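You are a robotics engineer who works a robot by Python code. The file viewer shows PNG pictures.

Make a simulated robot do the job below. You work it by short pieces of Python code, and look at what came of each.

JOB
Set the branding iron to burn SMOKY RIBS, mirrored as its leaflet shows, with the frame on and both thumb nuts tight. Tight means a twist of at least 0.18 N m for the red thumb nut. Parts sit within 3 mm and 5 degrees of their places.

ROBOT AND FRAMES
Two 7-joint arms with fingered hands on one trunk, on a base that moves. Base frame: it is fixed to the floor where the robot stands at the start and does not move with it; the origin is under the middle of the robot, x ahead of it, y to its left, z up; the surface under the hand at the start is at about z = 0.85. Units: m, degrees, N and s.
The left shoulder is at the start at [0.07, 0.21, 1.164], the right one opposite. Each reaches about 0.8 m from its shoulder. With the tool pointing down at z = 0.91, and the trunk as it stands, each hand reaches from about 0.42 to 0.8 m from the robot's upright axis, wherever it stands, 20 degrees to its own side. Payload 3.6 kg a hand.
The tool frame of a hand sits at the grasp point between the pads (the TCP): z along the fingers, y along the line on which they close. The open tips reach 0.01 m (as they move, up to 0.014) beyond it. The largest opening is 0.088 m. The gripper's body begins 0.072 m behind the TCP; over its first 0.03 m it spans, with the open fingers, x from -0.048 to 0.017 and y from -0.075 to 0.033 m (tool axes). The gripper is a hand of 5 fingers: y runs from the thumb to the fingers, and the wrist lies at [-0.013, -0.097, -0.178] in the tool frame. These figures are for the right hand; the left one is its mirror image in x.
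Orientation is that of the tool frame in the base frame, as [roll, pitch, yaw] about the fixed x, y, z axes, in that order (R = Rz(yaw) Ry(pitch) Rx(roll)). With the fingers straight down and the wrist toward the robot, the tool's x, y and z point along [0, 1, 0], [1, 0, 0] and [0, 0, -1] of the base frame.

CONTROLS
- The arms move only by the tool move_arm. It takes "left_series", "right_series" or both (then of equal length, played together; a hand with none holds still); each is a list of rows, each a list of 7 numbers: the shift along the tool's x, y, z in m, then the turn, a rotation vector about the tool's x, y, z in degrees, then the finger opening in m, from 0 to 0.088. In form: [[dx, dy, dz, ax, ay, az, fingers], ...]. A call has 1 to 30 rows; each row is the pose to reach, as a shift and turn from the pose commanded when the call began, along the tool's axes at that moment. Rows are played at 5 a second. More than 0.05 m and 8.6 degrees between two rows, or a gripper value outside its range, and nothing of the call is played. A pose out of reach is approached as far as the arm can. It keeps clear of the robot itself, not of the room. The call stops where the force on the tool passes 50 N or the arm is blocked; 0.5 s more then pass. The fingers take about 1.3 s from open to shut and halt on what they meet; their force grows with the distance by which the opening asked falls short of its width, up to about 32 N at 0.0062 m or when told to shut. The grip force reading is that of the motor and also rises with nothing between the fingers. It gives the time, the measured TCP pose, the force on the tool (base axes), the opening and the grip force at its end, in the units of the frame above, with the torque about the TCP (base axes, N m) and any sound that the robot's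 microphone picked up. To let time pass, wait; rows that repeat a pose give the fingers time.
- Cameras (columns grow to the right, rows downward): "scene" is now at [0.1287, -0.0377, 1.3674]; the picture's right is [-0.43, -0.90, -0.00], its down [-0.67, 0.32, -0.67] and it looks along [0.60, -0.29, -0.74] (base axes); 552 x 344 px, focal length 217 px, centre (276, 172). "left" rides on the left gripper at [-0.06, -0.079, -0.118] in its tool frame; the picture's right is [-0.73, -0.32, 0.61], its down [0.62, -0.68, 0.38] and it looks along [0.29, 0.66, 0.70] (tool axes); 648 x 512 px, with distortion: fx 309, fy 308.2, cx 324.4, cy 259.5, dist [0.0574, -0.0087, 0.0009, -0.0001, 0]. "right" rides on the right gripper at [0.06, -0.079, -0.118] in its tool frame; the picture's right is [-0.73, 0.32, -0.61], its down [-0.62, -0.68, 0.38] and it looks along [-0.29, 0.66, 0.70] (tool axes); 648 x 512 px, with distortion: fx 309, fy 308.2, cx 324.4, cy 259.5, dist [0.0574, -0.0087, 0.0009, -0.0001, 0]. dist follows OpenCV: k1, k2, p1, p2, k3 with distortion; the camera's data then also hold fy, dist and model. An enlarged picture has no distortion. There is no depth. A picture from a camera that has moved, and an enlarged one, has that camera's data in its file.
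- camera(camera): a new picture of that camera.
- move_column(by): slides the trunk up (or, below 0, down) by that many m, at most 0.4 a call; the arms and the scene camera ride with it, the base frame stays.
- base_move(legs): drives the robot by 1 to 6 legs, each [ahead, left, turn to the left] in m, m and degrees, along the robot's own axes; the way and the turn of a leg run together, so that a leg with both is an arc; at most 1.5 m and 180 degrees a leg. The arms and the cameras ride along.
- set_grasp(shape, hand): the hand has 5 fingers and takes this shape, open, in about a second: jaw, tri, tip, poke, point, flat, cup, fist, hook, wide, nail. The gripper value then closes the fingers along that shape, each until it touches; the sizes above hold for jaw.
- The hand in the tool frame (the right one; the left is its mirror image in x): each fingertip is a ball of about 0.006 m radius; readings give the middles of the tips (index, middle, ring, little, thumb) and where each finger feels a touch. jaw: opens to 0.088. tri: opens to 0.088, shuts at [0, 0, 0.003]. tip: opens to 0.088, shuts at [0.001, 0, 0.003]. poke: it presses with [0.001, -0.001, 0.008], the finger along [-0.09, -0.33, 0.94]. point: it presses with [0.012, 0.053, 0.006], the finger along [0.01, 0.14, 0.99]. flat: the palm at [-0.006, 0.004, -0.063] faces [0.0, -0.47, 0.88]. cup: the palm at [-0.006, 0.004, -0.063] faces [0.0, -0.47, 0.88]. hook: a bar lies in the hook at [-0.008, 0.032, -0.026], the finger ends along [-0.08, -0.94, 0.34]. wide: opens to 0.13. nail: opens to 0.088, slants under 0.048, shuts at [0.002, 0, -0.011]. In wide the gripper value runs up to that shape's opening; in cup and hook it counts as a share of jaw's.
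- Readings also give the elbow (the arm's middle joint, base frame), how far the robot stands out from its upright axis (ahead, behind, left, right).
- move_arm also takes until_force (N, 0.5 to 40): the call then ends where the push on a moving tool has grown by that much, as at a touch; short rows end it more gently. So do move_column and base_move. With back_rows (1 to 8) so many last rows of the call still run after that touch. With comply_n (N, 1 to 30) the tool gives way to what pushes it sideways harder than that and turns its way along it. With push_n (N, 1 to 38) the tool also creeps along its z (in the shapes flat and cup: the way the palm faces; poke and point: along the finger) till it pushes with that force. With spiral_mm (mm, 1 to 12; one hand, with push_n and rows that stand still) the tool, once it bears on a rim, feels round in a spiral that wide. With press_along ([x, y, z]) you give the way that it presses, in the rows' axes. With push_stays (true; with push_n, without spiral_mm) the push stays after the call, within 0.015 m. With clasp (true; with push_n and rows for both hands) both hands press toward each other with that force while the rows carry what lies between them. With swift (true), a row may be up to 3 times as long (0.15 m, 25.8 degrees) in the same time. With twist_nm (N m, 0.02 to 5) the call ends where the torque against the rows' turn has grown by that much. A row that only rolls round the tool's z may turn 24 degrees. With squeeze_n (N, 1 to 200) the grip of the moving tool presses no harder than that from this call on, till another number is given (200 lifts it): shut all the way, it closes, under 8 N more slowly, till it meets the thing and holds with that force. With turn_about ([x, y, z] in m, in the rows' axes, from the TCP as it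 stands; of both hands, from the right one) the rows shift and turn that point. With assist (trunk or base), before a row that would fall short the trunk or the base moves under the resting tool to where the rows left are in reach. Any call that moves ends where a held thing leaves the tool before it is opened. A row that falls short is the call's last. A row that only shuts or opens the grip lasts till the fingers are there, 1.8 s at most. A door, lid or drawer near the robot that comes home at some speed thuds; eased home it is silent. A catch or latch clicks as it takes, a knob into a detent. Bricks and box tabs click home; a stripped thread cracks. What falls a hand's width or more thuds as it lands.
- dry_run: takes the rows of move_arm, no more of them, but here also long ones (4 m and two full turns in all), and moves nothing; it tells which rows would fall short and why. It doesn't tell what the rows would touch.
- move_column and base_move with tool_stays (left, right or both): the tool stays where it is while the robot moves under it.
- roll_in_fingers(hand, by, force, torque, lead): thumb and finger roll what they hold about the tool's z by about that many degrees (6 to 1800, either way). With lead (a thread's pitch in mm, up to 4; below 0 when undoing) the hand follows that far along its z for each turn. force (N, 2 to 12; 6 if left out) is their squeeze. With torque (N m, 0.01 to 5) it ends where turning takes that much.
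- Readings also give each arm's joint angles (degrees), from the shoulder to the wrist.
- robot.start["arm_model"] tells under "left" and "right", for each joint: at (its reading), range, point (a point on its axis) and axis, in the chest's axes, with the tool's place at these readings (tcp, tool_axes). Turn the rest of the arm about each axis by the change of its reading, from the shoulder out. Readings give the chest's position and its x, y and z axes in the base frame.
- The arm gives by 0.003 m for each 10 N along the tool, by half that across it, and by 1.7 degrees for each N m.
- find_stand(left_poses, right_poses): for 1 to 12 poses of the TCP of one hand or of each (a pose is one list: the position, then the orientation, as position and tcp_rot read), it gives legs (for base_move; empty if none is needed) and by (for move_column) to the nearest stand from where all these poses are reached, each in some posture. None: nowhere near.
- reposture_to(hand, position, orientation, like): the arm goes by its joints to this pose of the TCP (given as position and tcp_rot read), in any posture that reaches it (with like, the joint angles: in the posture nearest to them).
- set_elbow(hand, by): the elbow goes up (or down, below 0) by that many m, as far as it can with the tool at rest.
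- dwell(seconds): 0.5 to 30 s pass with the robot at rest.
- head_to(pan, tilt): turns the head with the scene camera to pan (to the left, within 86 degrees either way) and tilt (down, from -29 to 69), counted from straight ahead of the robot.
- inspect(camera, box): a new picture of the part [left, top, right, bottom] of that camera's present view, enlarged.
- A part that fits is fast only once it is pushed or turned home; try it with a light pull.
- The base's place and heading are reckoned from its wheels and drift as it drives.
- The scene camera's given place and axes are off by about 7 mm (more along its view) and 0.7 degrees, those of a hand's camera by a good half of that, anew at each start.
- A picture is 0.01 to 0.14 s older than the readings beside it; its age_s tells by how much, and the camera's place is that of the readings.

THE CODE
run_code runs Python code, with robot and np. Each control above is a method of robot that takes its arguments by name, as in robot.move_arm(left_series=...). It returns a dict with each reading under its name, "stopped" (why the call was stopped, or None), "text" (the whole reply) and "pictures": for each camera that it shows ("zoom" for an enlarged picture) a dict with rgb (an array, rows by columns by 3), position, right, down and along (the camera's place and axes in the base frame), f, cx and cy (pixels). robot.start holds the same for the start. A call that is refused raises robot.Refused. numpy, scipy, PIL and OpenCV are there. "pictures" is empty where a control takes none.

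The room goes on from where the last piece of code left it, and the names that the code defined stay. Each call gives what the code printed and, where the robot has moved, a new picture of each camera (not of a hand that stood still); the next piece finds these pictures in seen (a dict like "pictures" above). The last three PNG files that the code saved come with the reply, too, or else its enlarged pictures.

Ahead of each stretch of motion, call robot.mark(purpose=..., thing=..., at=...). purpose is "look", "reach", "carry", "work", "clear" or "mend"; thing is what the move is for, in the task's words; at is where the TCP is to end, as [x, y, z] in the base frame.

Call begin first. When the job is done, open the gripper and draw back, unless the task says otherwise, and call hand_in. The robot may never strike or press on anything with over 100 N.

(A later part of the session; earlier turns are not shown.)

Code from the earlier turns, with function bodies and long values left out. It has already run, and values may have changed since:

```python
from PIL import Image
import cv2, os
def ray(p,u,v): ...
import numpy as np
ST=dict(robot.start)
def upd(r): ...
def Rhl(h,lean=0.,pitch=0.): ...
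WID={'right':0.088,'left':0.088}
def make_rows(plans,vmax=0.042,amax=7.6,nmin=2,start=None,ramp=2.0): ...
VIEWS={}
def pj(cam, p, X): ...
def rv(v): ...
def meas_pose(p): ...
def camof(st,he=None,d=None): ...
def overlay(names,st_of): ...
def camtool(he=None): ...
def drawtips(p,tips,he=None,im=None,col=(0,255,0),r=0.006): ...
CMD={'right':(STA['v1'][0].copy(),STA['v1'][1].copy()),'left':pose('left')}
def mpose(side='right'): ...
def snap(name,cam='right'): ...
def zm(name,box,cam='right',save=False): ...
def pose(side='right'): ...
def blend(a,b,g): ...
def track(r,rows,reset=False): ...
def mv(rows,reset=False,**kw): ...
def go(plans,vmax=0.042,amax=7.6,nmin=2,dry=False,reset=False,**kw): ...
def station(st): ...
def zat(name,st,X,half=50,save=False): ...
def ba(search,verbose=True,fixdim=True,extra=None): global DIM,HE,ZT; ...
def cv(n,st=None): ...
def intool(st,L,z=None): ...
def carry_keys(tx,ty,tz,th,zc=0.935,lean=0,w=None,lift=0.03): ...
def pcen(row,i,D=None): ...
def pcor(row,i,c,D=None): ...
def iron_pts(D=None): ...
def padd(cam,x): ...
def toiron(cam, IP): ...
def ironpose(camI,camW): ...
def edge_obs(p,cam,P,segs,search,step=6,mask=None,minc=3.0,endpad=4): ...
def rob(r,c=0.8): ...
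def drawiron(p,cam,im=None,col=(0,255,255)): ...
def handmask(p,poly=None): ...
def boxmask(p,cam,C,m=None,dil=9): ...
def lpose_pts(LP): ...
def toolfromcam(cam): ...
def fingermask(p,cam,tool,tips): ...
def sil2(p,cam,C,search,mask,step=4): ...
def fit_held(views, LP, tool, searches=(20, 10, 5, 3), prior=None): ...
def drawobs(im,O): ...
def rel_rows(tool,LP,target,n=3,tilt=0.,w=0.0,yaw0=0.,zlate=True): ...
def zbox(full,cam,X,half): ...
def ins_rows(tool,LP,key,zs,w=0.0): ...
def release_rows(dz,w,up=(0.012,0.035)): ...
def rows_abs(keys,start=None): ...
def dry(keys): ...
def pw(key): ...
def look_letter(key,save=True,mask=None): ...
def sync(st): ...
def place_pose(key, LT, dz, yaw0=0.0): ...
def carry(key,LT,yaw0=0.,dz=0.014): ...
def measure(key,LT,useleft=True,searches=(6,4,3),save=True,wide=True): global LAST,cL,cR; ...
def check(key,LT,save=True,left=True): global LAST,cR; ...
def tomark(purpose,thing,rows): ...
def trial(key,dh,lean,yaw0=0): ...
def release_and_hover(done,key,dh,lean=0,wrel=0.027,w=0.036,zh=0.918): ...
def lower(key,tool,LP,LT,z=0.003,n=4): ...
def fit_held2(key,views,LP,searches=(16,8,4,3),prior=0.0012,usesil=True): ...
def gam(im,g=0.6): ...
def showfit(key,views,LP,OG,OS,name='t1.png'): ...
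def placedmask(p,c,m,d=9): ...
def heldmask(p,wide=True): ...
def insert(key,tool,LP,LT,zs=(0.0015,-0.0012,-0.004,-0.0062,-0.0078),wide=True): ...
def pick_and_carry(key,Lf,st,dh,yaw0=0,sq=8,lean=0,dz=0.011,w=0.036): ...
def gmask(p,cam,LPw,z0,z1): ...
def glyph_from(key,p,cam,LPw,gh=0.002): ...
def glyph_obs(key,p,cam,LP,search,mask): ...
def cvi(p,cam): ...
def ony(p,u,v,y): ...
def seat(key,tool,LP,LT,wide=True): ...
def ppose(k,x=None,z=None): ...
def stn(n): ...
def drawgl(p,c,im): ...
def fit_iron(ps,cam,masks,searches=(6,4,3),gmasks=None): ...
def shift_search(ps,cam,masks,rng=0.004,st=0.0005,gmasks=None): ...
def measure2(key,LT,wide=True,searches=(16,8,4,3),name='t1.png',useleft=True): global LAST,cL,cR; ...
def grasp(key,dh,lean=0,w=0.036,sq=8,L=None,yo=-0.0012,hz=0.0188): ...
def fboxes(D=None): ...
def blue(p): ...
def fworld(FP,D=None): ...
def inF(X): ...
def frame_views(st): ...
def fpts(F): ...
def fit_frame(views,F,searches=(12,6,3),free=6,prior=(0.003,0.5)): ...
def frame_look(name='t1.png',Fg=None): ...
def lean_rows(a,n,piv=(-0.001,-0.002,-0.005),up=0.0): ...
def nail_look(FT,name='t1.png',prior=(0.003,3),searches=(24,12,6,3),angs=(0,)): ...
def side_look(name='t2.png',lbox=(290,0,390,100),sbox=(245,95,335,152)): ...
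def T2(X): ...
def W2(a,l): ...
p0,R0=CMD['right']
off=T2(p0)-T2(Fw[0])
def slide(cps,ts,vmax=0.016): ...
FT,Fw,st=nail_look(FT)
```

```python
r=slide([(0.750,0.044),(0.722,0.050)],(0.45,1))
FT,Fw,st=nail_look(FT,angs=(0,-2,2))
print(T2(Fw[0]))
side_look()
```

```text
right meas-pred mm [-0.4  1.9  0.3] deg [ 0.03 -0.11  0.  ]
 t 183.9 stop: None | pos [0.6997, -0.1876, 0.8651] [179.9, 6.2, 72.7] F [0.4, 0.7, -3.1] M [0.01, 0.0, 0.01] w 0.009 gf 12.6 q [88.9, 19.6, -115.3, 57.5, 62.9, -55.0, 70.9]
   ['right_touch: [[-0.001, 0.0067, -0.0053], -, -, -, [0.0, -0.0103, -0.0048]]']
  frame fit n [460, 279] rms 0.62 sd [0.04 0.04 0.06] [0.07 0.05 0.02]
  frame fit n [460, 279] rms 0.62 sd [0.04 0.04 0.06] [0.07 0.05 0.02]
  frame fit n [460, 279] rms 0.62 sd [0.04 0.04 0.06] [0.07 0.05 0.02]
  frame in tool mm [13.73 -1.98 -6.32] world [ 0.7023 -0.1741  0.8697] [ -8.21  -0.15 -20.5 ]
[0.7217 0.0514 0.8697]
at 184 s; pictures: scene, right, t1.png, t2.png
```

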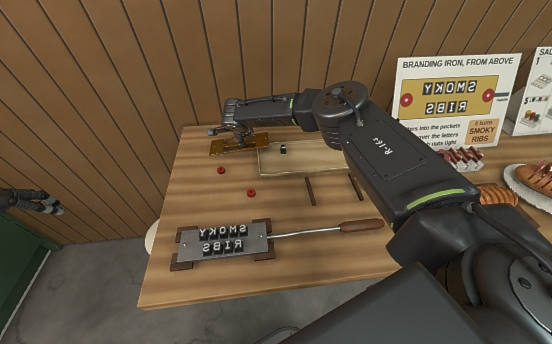

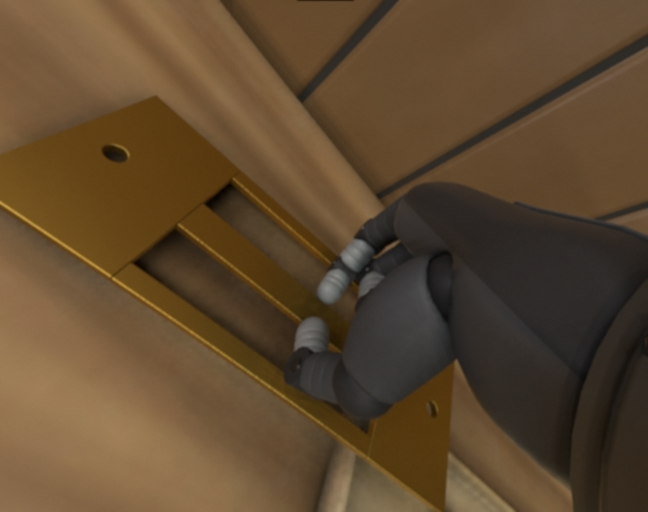

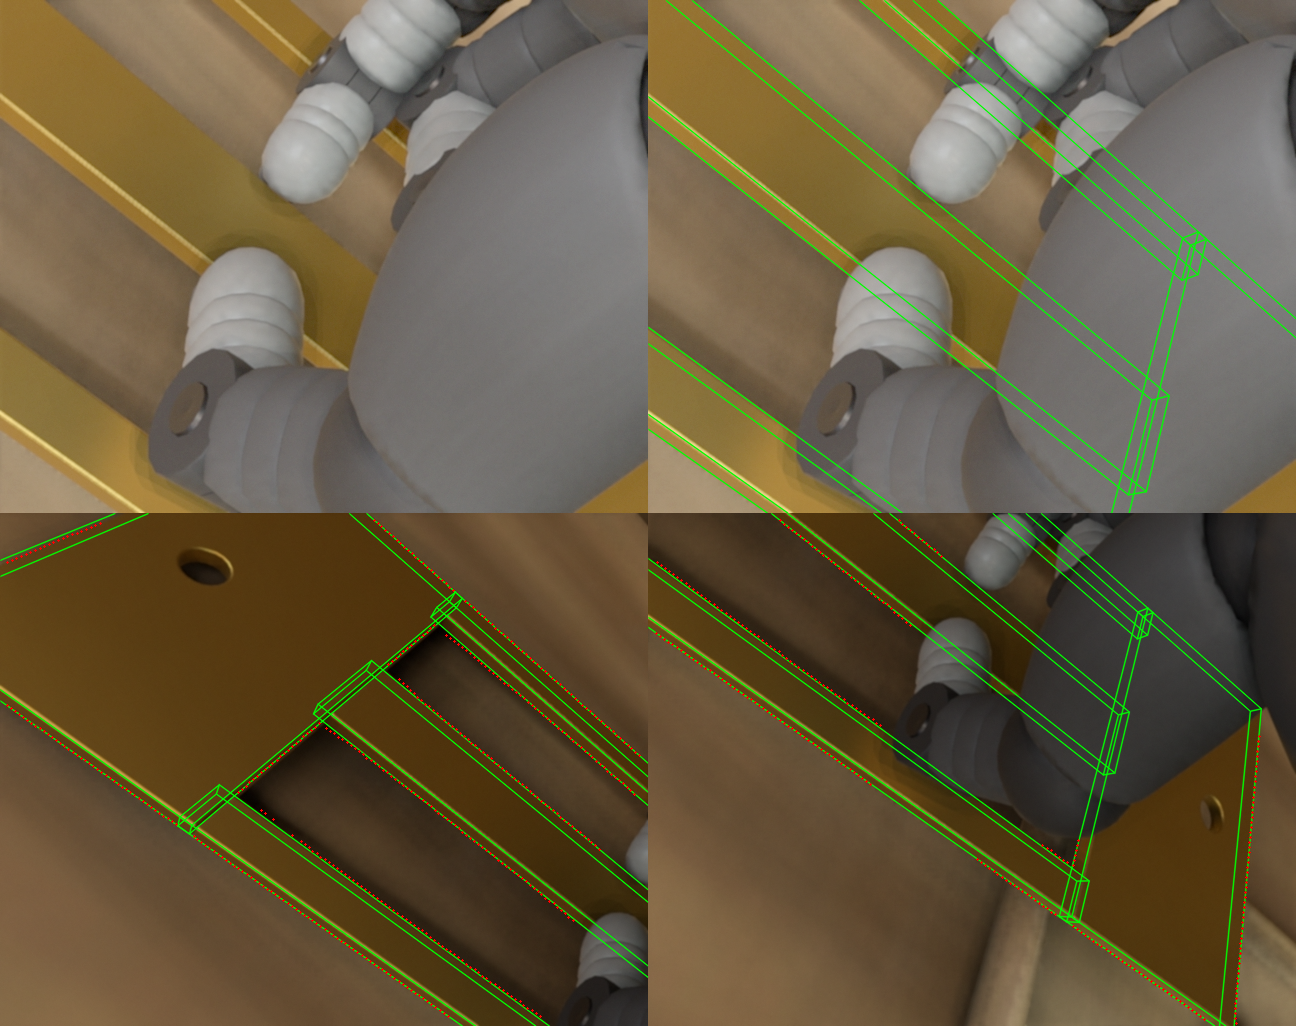

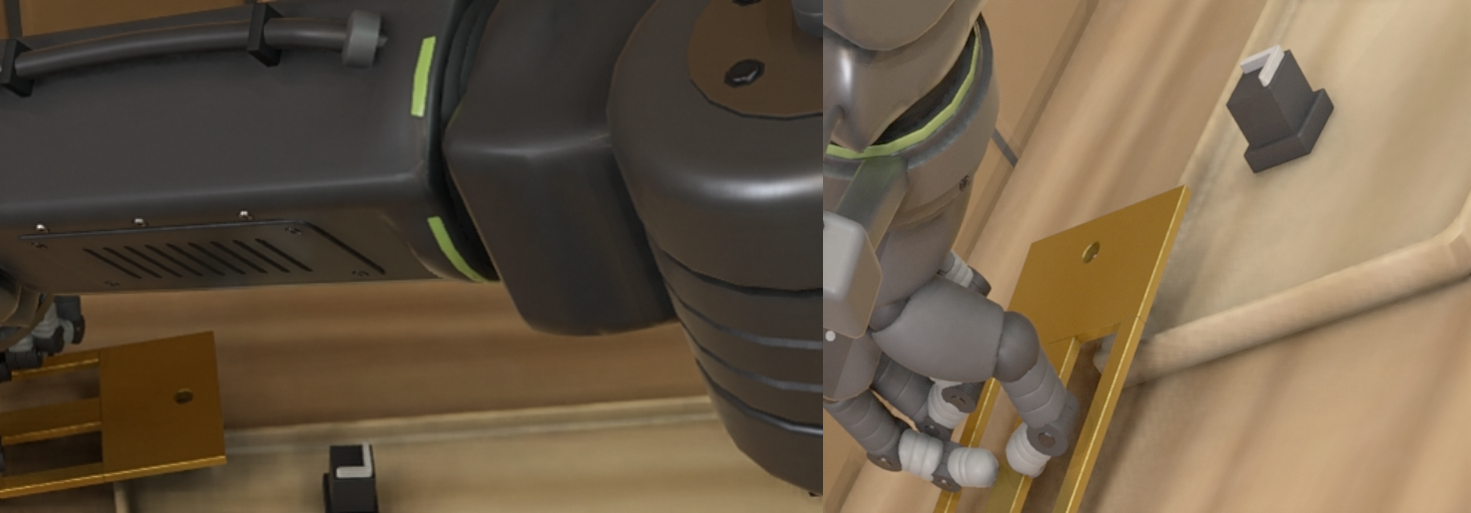

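```python
p,R=CMD['right']
robot.mark(purpose='carry',thing='frame, rest it on the tray corner',at=[float(p[0]),float(p[1]),float(p[2]-0.0083)])
rows=[[*map(float,R.T@np.array([0,0,-d])),0,0,0,0.0] for d in (0.003,0.006,0.0075,0.0083)]
r=mv({'right_series':rows})
FT,Fw,st=nail_look(FT,angs=(0,-4,4))
print(T2(Fw[0]))
side_look()
```

```text
right meas-pred mm [0.2 0.9 1.7] deg [ 0.02 -0.08  0.  ]
 t 185.1 stop: None | pos [0.7002, -0.1881, 0.8583] [179.9, 6.2, 72.7] F [0.8, -1.5, 1.6] M [0.1, -0.01, 0.0] w 0.0092 gf 11.7 q [88.0, 19.4, -115.3, 56.9, 62.4, -54.5, 71.1]
   ['right_touch: [[-0.001, 0.0052, -0.0053], -, -, -, [-0.0001, -0.0098, -0.005]]']
  frame fit n [454, 275] rms 0.70 sd [0.04 0.04 0.07] [0.08 0.06 0.03]
  frame fit n [454, 276] rms 0.71 sd [0.04 0.04 0.07] [0.09 0.06 0.03]
  frame fit n [454, 275] rms 0.70 sd [0.04 0.04 0.07] [0.08 0.06 0.03]
  frame in tool mm [13.53 -2.2  -7.51] world [ 0.7021 -0.1744  0.8634] [ -4.75   0.61 -20.3 ]
[0.7216 0.0511 0.8634]
at 185 s; pictures: scene, right, t1.png, t2.png
```

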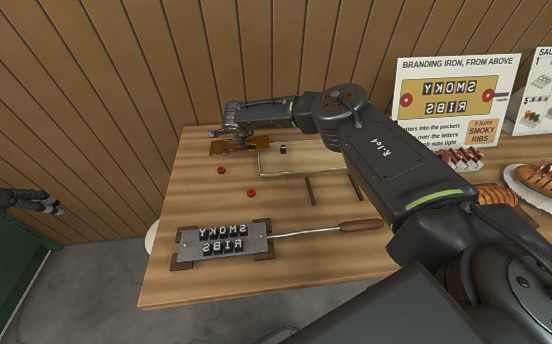

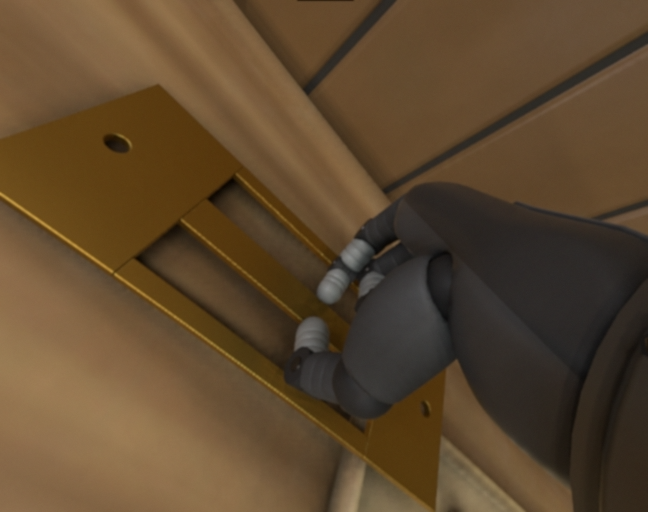

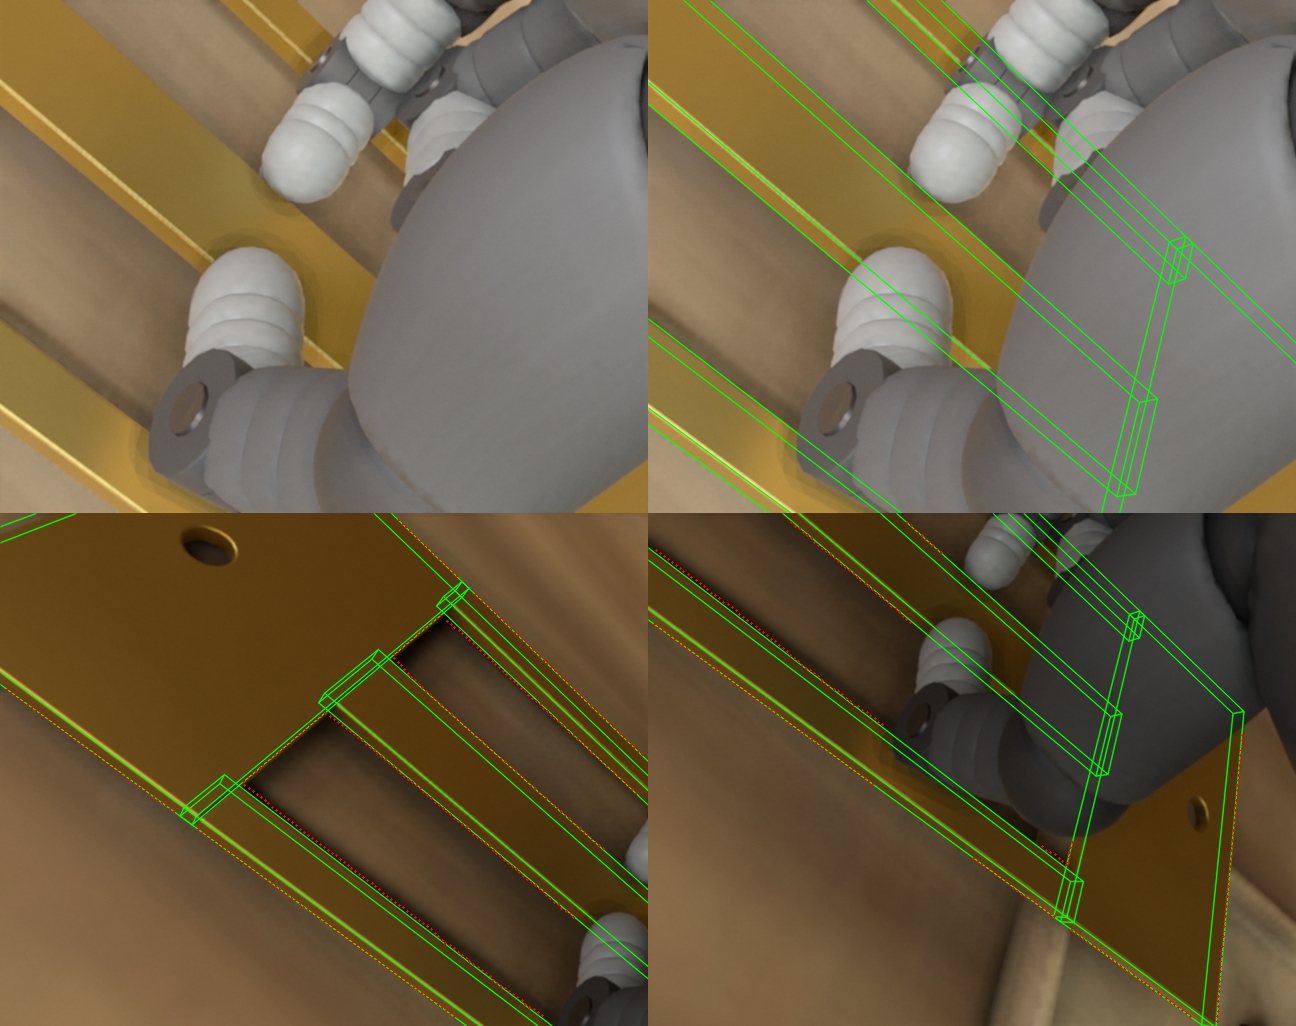

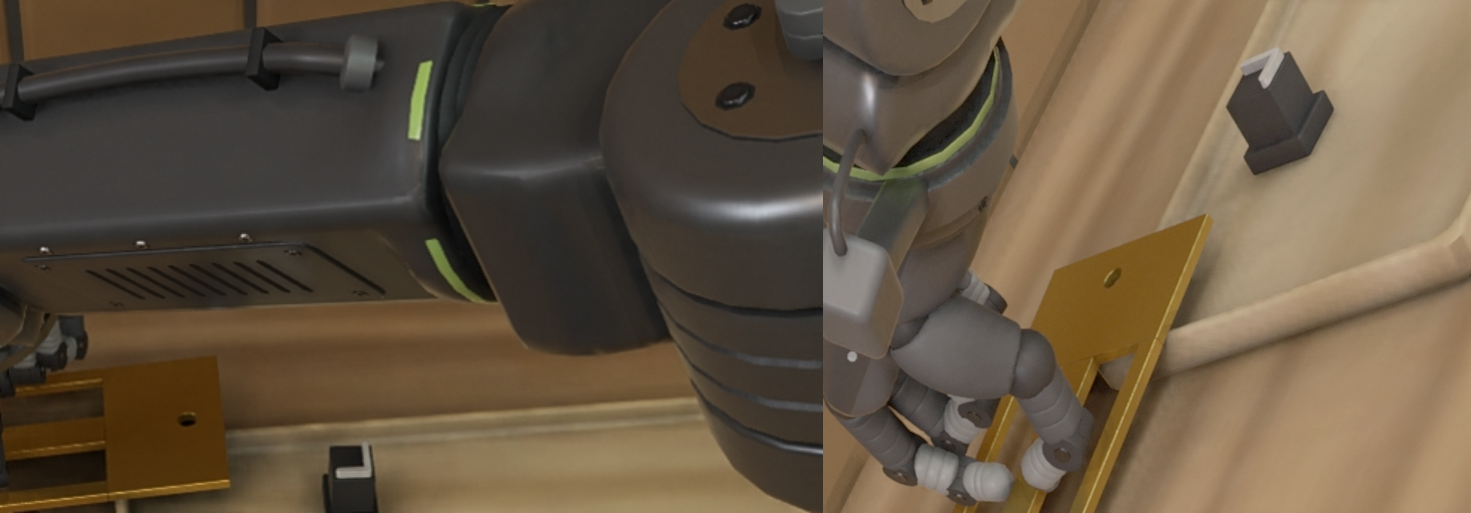

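```python
p,R=CMD['right']
hF=-20.3; ln=-4.7
Rt=Rhl(hF,ln)
ctr=Fw[0].copy()
# TCP so that frame top centre is at tool (0,-0.001,-0.0015)
tg=ctr-Rt@np.array([-0.0003,-0.001,-0.0015]); print('grip TCP',tg)
up=tg-Rt@np.array([0,0,0.024])
robot.mark(purpose='clear',thing='frame, let go of the middle bar',at=[float(x) for x in up])
r=mv({'right_series':[[0,0,0,0,0,0,0.023]]})
r=go([(0.45,p[0],p[1],p[2]+0.012,None,None,0.023),(1,up[0],up[1],up[2],hF,ln,0.023)],vmax=0.012)
FT2,Fw2,st=nail_look((toolfromcam(camof(st))[1].T@np.zeros(3)+CMD['right'][1].T@(Fw[0]-CMD['right'][0]),CMD['right'][1].T@Fw[1]))
side_look()
```

```text
grip TCP [ 0.7031 -0.1746  0.8618]
right meas-pred mm [-0.  -1.1  0.6] deg [ 0.02 -0.07  0.  ]
 t 187.9 stop: None | pos [0.7, -0.1899, 0.8575] [179.9, 6.2, 72.7] F [0.8, 0.5, 0.4] M [-0.01, -0.04, -0.01] w 0.0228 gf 0.1 q [87.8, 19.3, -115.1, 56.2, 62.6, -54.3, 70.6]
right meas-pred mm [ 0.1  0.3 -1.4] deg [-0.22 -0.02  0.11]
 t 189.4 stop: None | pos [0.7038, -0.1724, 0.8844] [179.9, 4.9, 69.8] F [0.2, -0.2, -0.3] M [0.01, 0.05, 0.02] w 0.0228 gf 0.1 q [89.9, 17.9, -113.2, 56.6, 63.6, -58.5, 72.7]
  frame fit n [441, 328] rms 0.65 sd [0.04 0.02 0.05] [0.07 0.05 0.02]
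  frame in tool mm [-0.41 -1.42 20.81] world [ 0.7017 -0.1741  0.8645] [ -4.48   0.34 -20.09]
at 189 s; pictures: scene, right, t1.png, t2.png
```

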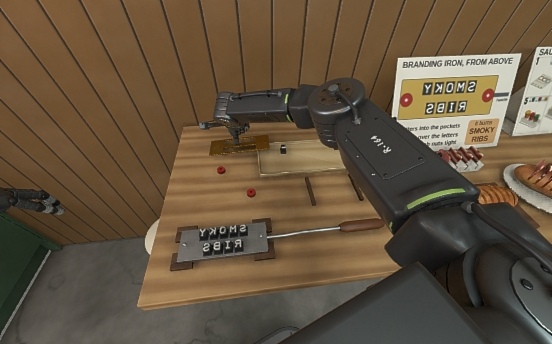

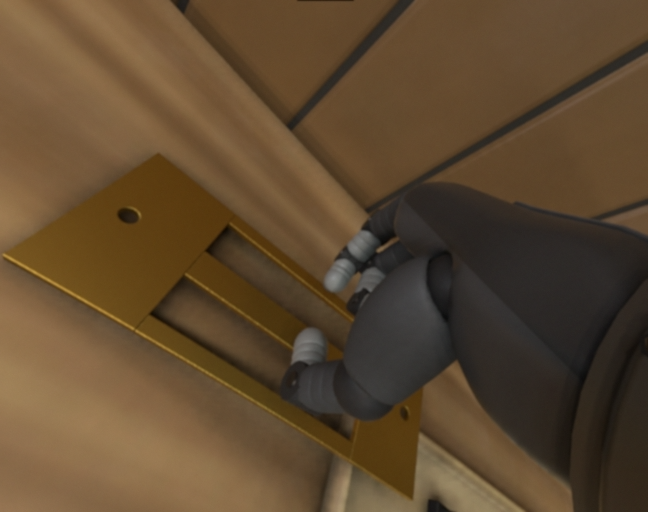

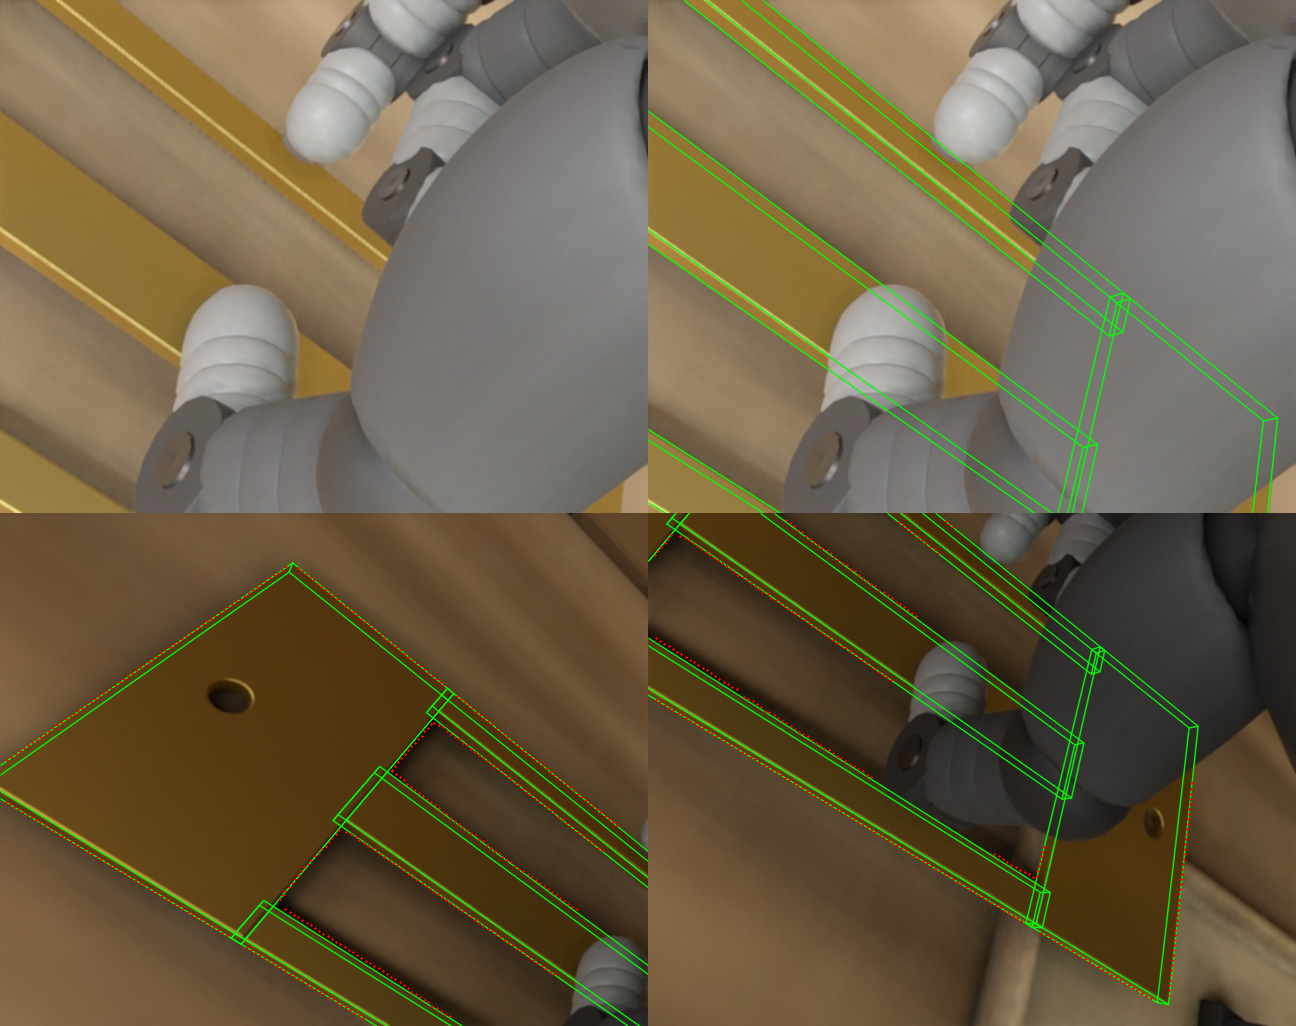

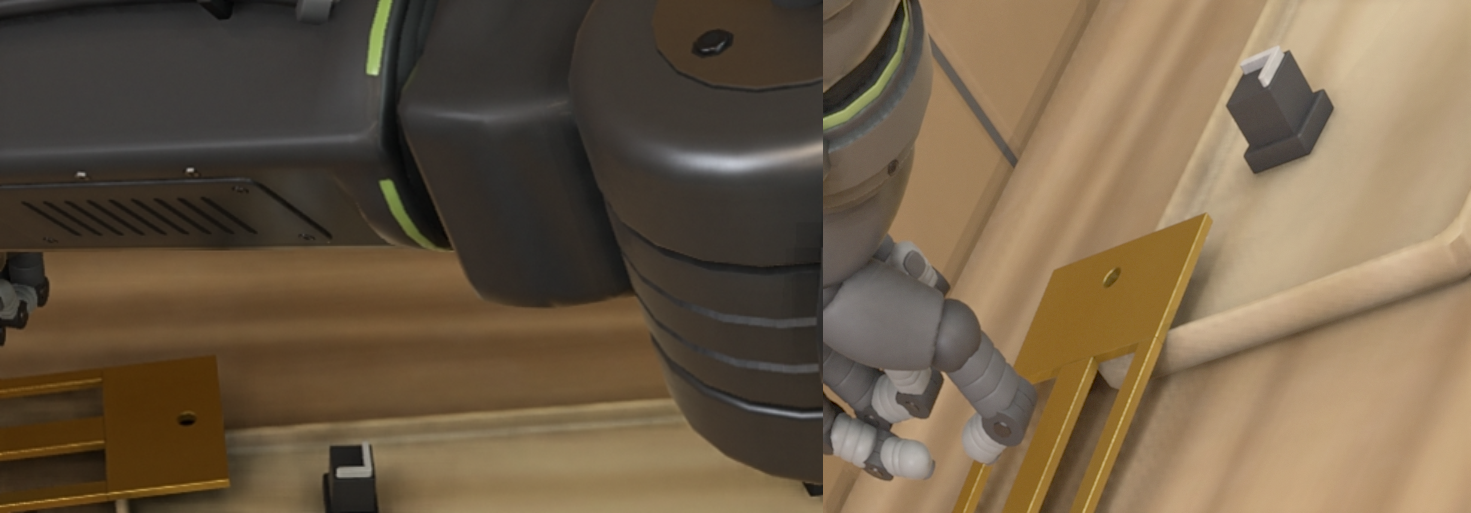

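```python
p,R=CMD['right']
d=np.array([-0.0002,-0.0004,0.0215])
robot.mark(purpose='reach',thing='frame, across its width',at=[float(x) for x in p+R@d])
r=upd(robot.set_grasp(shape='tri',hand='right'));WID['right']=0.088
print(ST['right_fingertips'],ST['right_width'])
rows=[[*map(float,d*s),0,0,0,0.088] for s in (0.2,0.45,0.7,0.9,1.0)]
r=mv({'right_series':rows},until_force=4)
print(ST['right_fingertips'])
Fg=(FT2[0]-d,FT2[1])
FT,st=frame_look('t1.png',Fg)
side_look()
```

```text
[[0.0064, 0.0447, 0.004], [-0.0078, 0.045, 0.004], [-0.0206, -0.0051, -0.0464], [-0.03, -0.0068, -0.0511], [0.0012, -0.0496, 0.0019]] 0.0805
right meas-pred mm [ 0.6 -0.4 -0.3] deg [-0.18 -0.02  0.09]
 t 191.8 stop: None | pos [0.7033, -0.1748, 0.8638] [179.9, 4.9, 69.8] F [0.6, -0.4, 1.5] M [0.02, 0.0, 0.01] w 0.0871 gf 0.0 q [87.5, 17.3, -113.3, 54.9, 62.2, -56.9, 73.3]
[[0.007, 0.048, 0.0031], [-0.0082, 0.0497, 0.0033], [-0.0206, -0.0051, -0.0464], [-0.03, -0.0068, -0.0511], [0.0003, -0.0505, 0.0011]]
  frame fit n [412, 335] rms 0.65 sd [0.03 0.02 0.03] [0.05 0.03 0.02]
  frame in tool mm [-0.28 -1.4   0.21] rot [0.26 0.37 0.14]
at 192 s; pictures: scene, right, t1.png, t2.png
```

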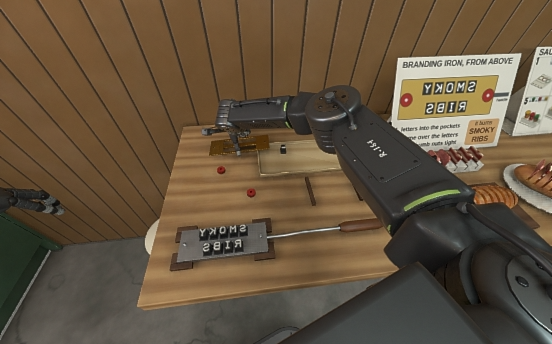

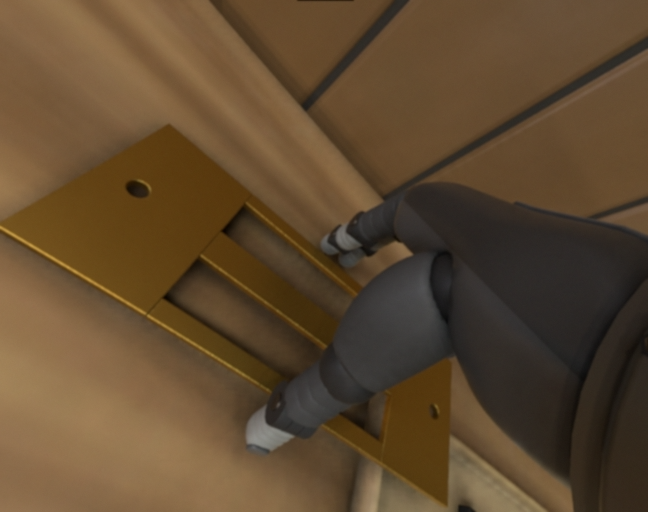

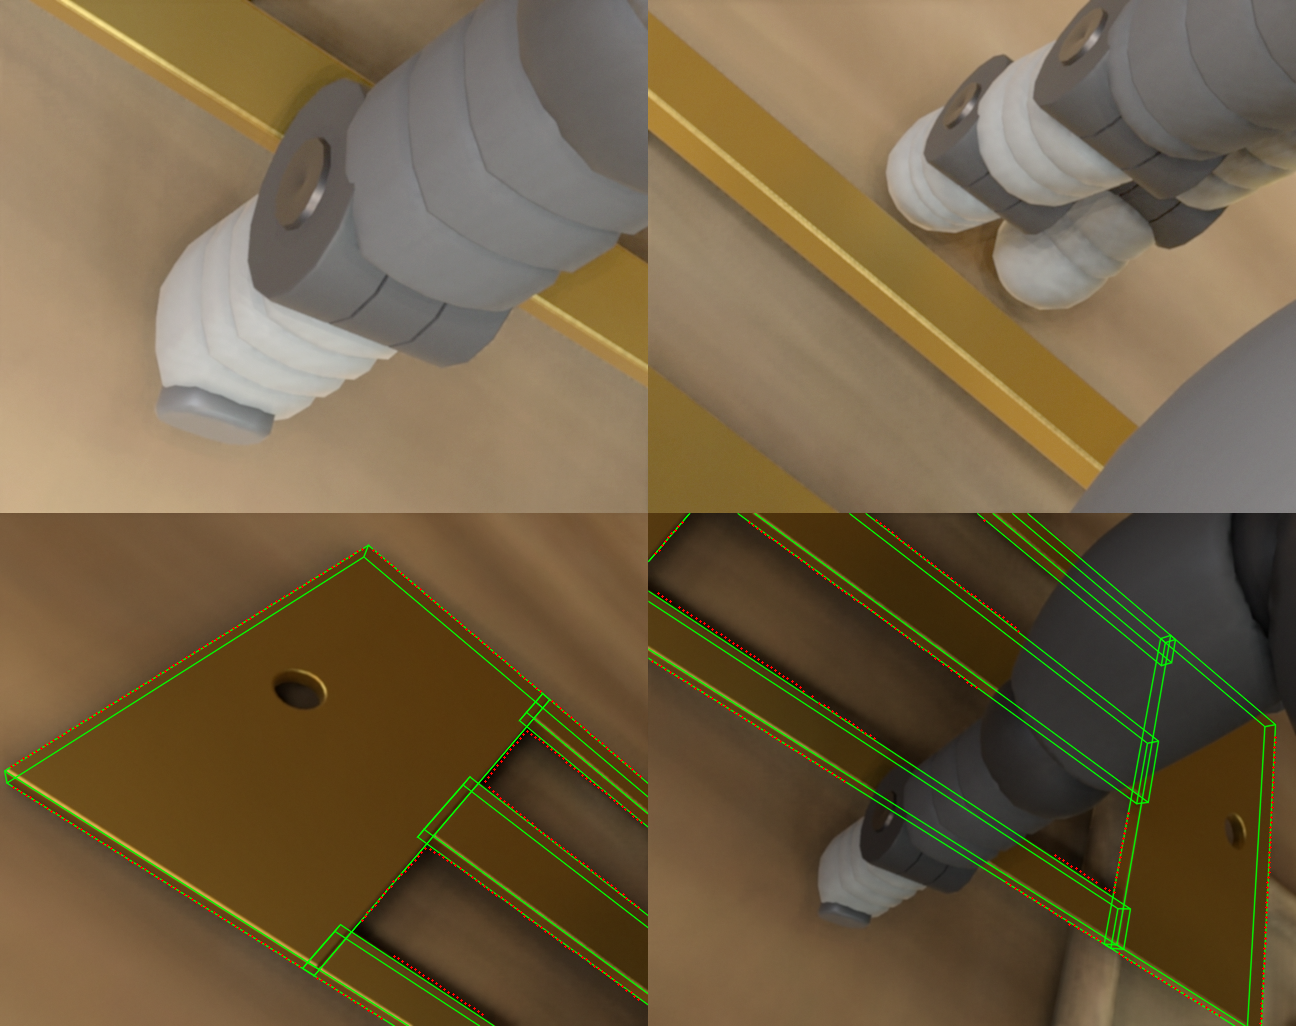

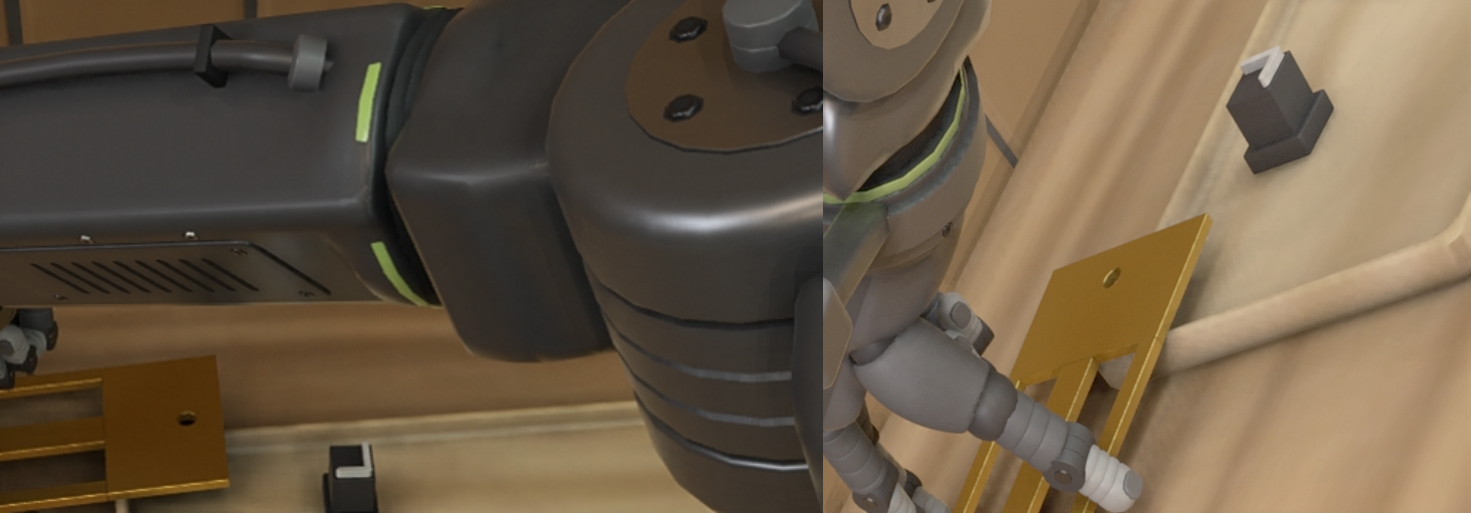

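```python
ct=camtool()
def onx(p,cam,uv,x):
    c=cvi(p,cam) if False else None
print(ct)
```

```text
(array([ 0.0559, -0.0774, -0.1168]), array([[-0.7318, -0.6173, -0.2889],
       [ 0.3159, -0.6828,  0.6587],
       [-0.6039,  0.3908,  0.6947]]))
at 192 s; pictures: none, as the robot has not moved
```

```python
def onplane(p,cam,u,v,ax,val):
    o,d=ray(cvi(p,cam),u,v);return o+d*(val-o[ax])/d[ax]
a=VIEWS[st+'t'];b=VIEWS[st+'i']
for x in (0.006,0.008,0.010): print('thumb IP',np.round(onplane(a,ct,303,183,0,x)*1000,1))
for x in (0.011,0.013): print('index DIP',np.round(onplane(b,ct,315,105,0,x)*1000,1),'PIP',np.round(onplane(b,ct,432,35,0,x+0.001)*1000,1))
print('thumb tip uv',pj(ct,a,np.array([[0.0003,-0.0505,0.0011]])),'index uv',pj(ct,b,np.array([[0.007,0.048,0.0031],[-0.0082,0.0497,0.0033]])))
print('nail end',np.round(onplane(a,ct,215,420,0,0.0)*1000,1))
```

```text
thumb IP [  6.  -44.6 -11.2]
thumb IP [  8.  -45.9 -15.4]
thumb IP [ 10.  -47.3 -19.6]
index DIP [11.  49.7 -4.4] PIP [ 12.   43.8 -24.5]
index DIP [13.  44.  -9.4] PIP [ 14.   38.3 -28.7]
thumb tip uv [[247.4132 310.527 ]] index uv [[291.7068 175.9473]
 [403.9404 259.9612]]
nail end [  0.  -57.8  -0.4]
at 192 s; pictures: none, as the robot has not moved
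```

```python
p,R=CMD['right']
robot.mark(purpose='reach',thing='frame, grip across its width',at=[float(x) for x in p+R@np.array([0,0,0.0014])])
r=mv({'right_series':[[0,0,0.0014,0,0,0,0.085],[0,0,0.0014,0,0,0,0.0]]},squeeze_n=18)
print(ST['right_fingertips'])
FT,st=frame_look('t1.png',(FT[0]-[0,0,0.0014],FT[1]))
side_look()
```

```text
right meas-pred mm [-0.5  0.3 -1.5] deg [-0.14 -0.02  0.07]
 t 192.9 stop: None | pos [0.7023, -0.1743, 0.8611] [179.9, 4.9, 69.8] F [-1.0, 0.0, -0.3] M [0.0, 0.01, 0.0] w 0.0733 gf 17.5 q [87.3, 17.3, -113.3, 54.8, 62.0, -56.8, 73.5]
   ['right_touch: [[0.0072, 0.0389, 0.0012], [-0.0073, 0.0389, 0.0037], -, -, [-0.0002, -0.0375, 0.0006]]']
[[0.0072, 0.0418, 0.004], [-0.0077, 0.0419, 0.0035], [-0.0209, -0.0063, -0.0468], [-0.0311, -0.007, -0.0529], [0.0006, -0.0409, 0.0034]]
  frame fit n [416, 330] rms 0.67 sd [0.03 0.02 0.03] [0.06 0.04 0.02]
  frame in tool mm [-0.2  -0.07 -1.52] rot [0.3  0.42 0.01]
at 193 s; pictures: scene, right, t1.png, t2.png
```

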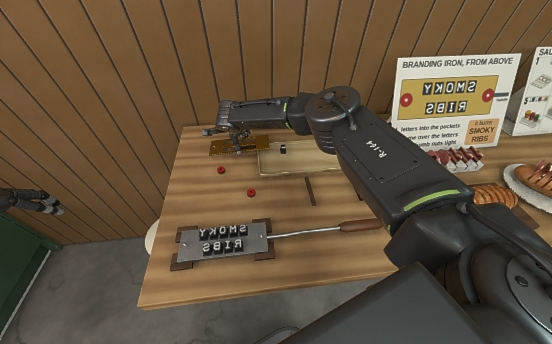

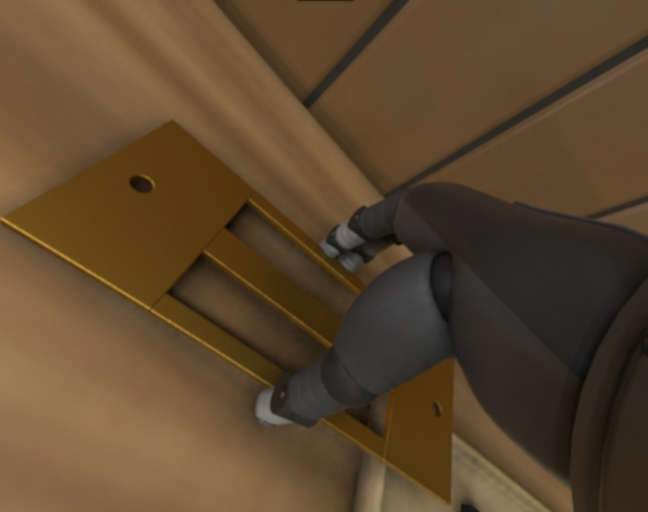

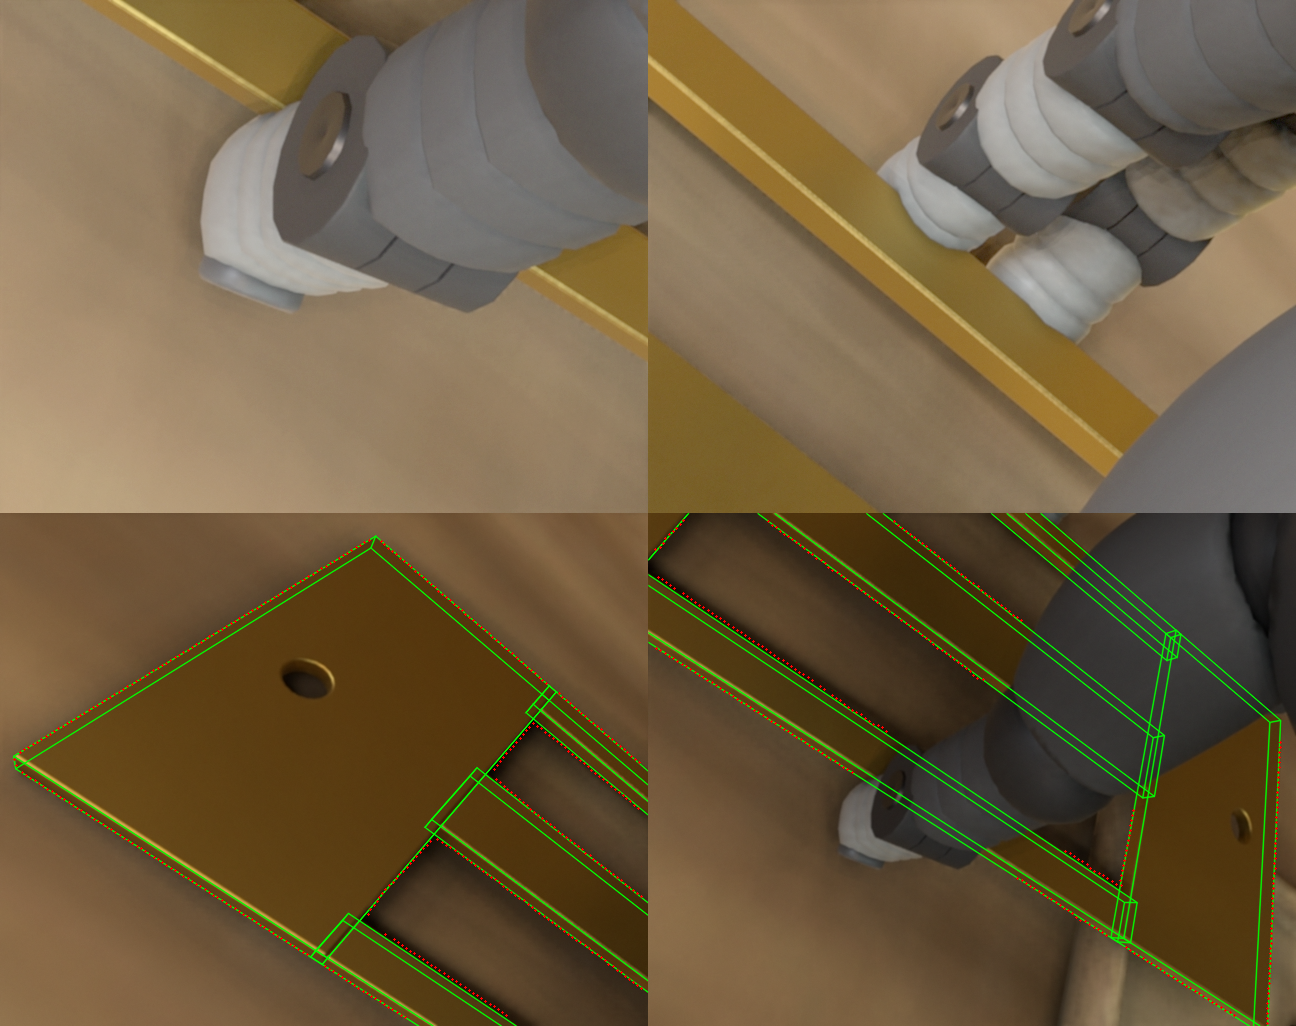

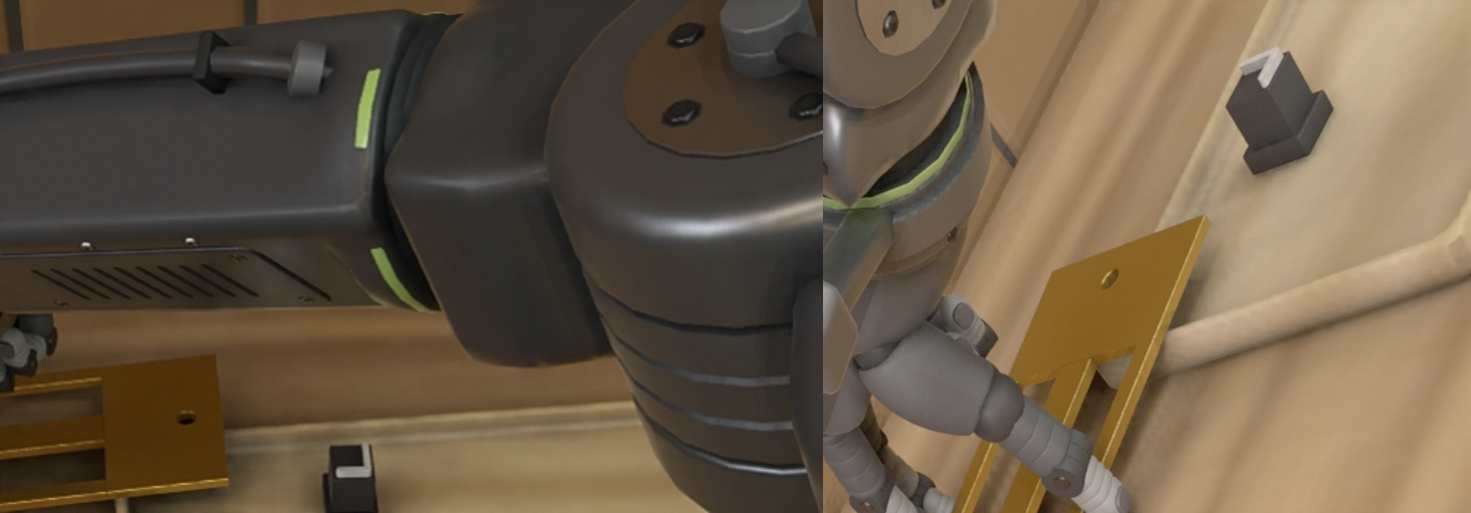

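```python
p,R=CMD['right']
robot.mark(purpose='carry',thing='frame, lift off',at=[float(p[0]),float(p[1]),float(p[2]+0.016)])
r=go([(0.4,p[0],p[1],p[2]+0.006,None,-4.0,0.0),(1,p[0],p[1],p[2]+0.016,-19.5,0.0,0.0)],vmax=0.006)
print(ST['right_fingertips'])
FT,st=frame_look('t1.png',FT)
side_look()
```

```text
right meas-pred mm [ 1.7  0.4 -0.5] deg [ 0.09 -0.03 -0.2 ]
 t 194.5 stop: None | pos [0.7044, -0.1741, 0.8778] [180.0, -0.1, 70.3] F [0.0, -0.1, -3.1] M [0.0, 0.03, -0.02] w 0.0724 gf 17.3 q [88.7, 21.4, -111.1, 59.6, 62.2, -54.6, 74.6]
   ['right_touch: [[0.0071, 0.0391, 0.0017], [-0.0067, 0.0388, 0.0031], -, -, [0.0, -0.0368, 0.0014]]']
[[0.0068, 0.0423, 0.0034], [-0.0063, 0.0414, 0.003], [-0.0207, -0.005, -0.0557], [-0.0311, -0.0054, -0.0591], [0.0006, -0.0409, 0.0034]]
  frame fit n [429, 329] rms 0.40 sd [0.02 0.02 0.03] [0.05 0.02 0.01]
  frame in tool mm [-0.11 -0.01 -1.18] rot [ 1.56  0.2  -0.06]
at 195 s; pictures: scene, right, t1.png, t2.png
```

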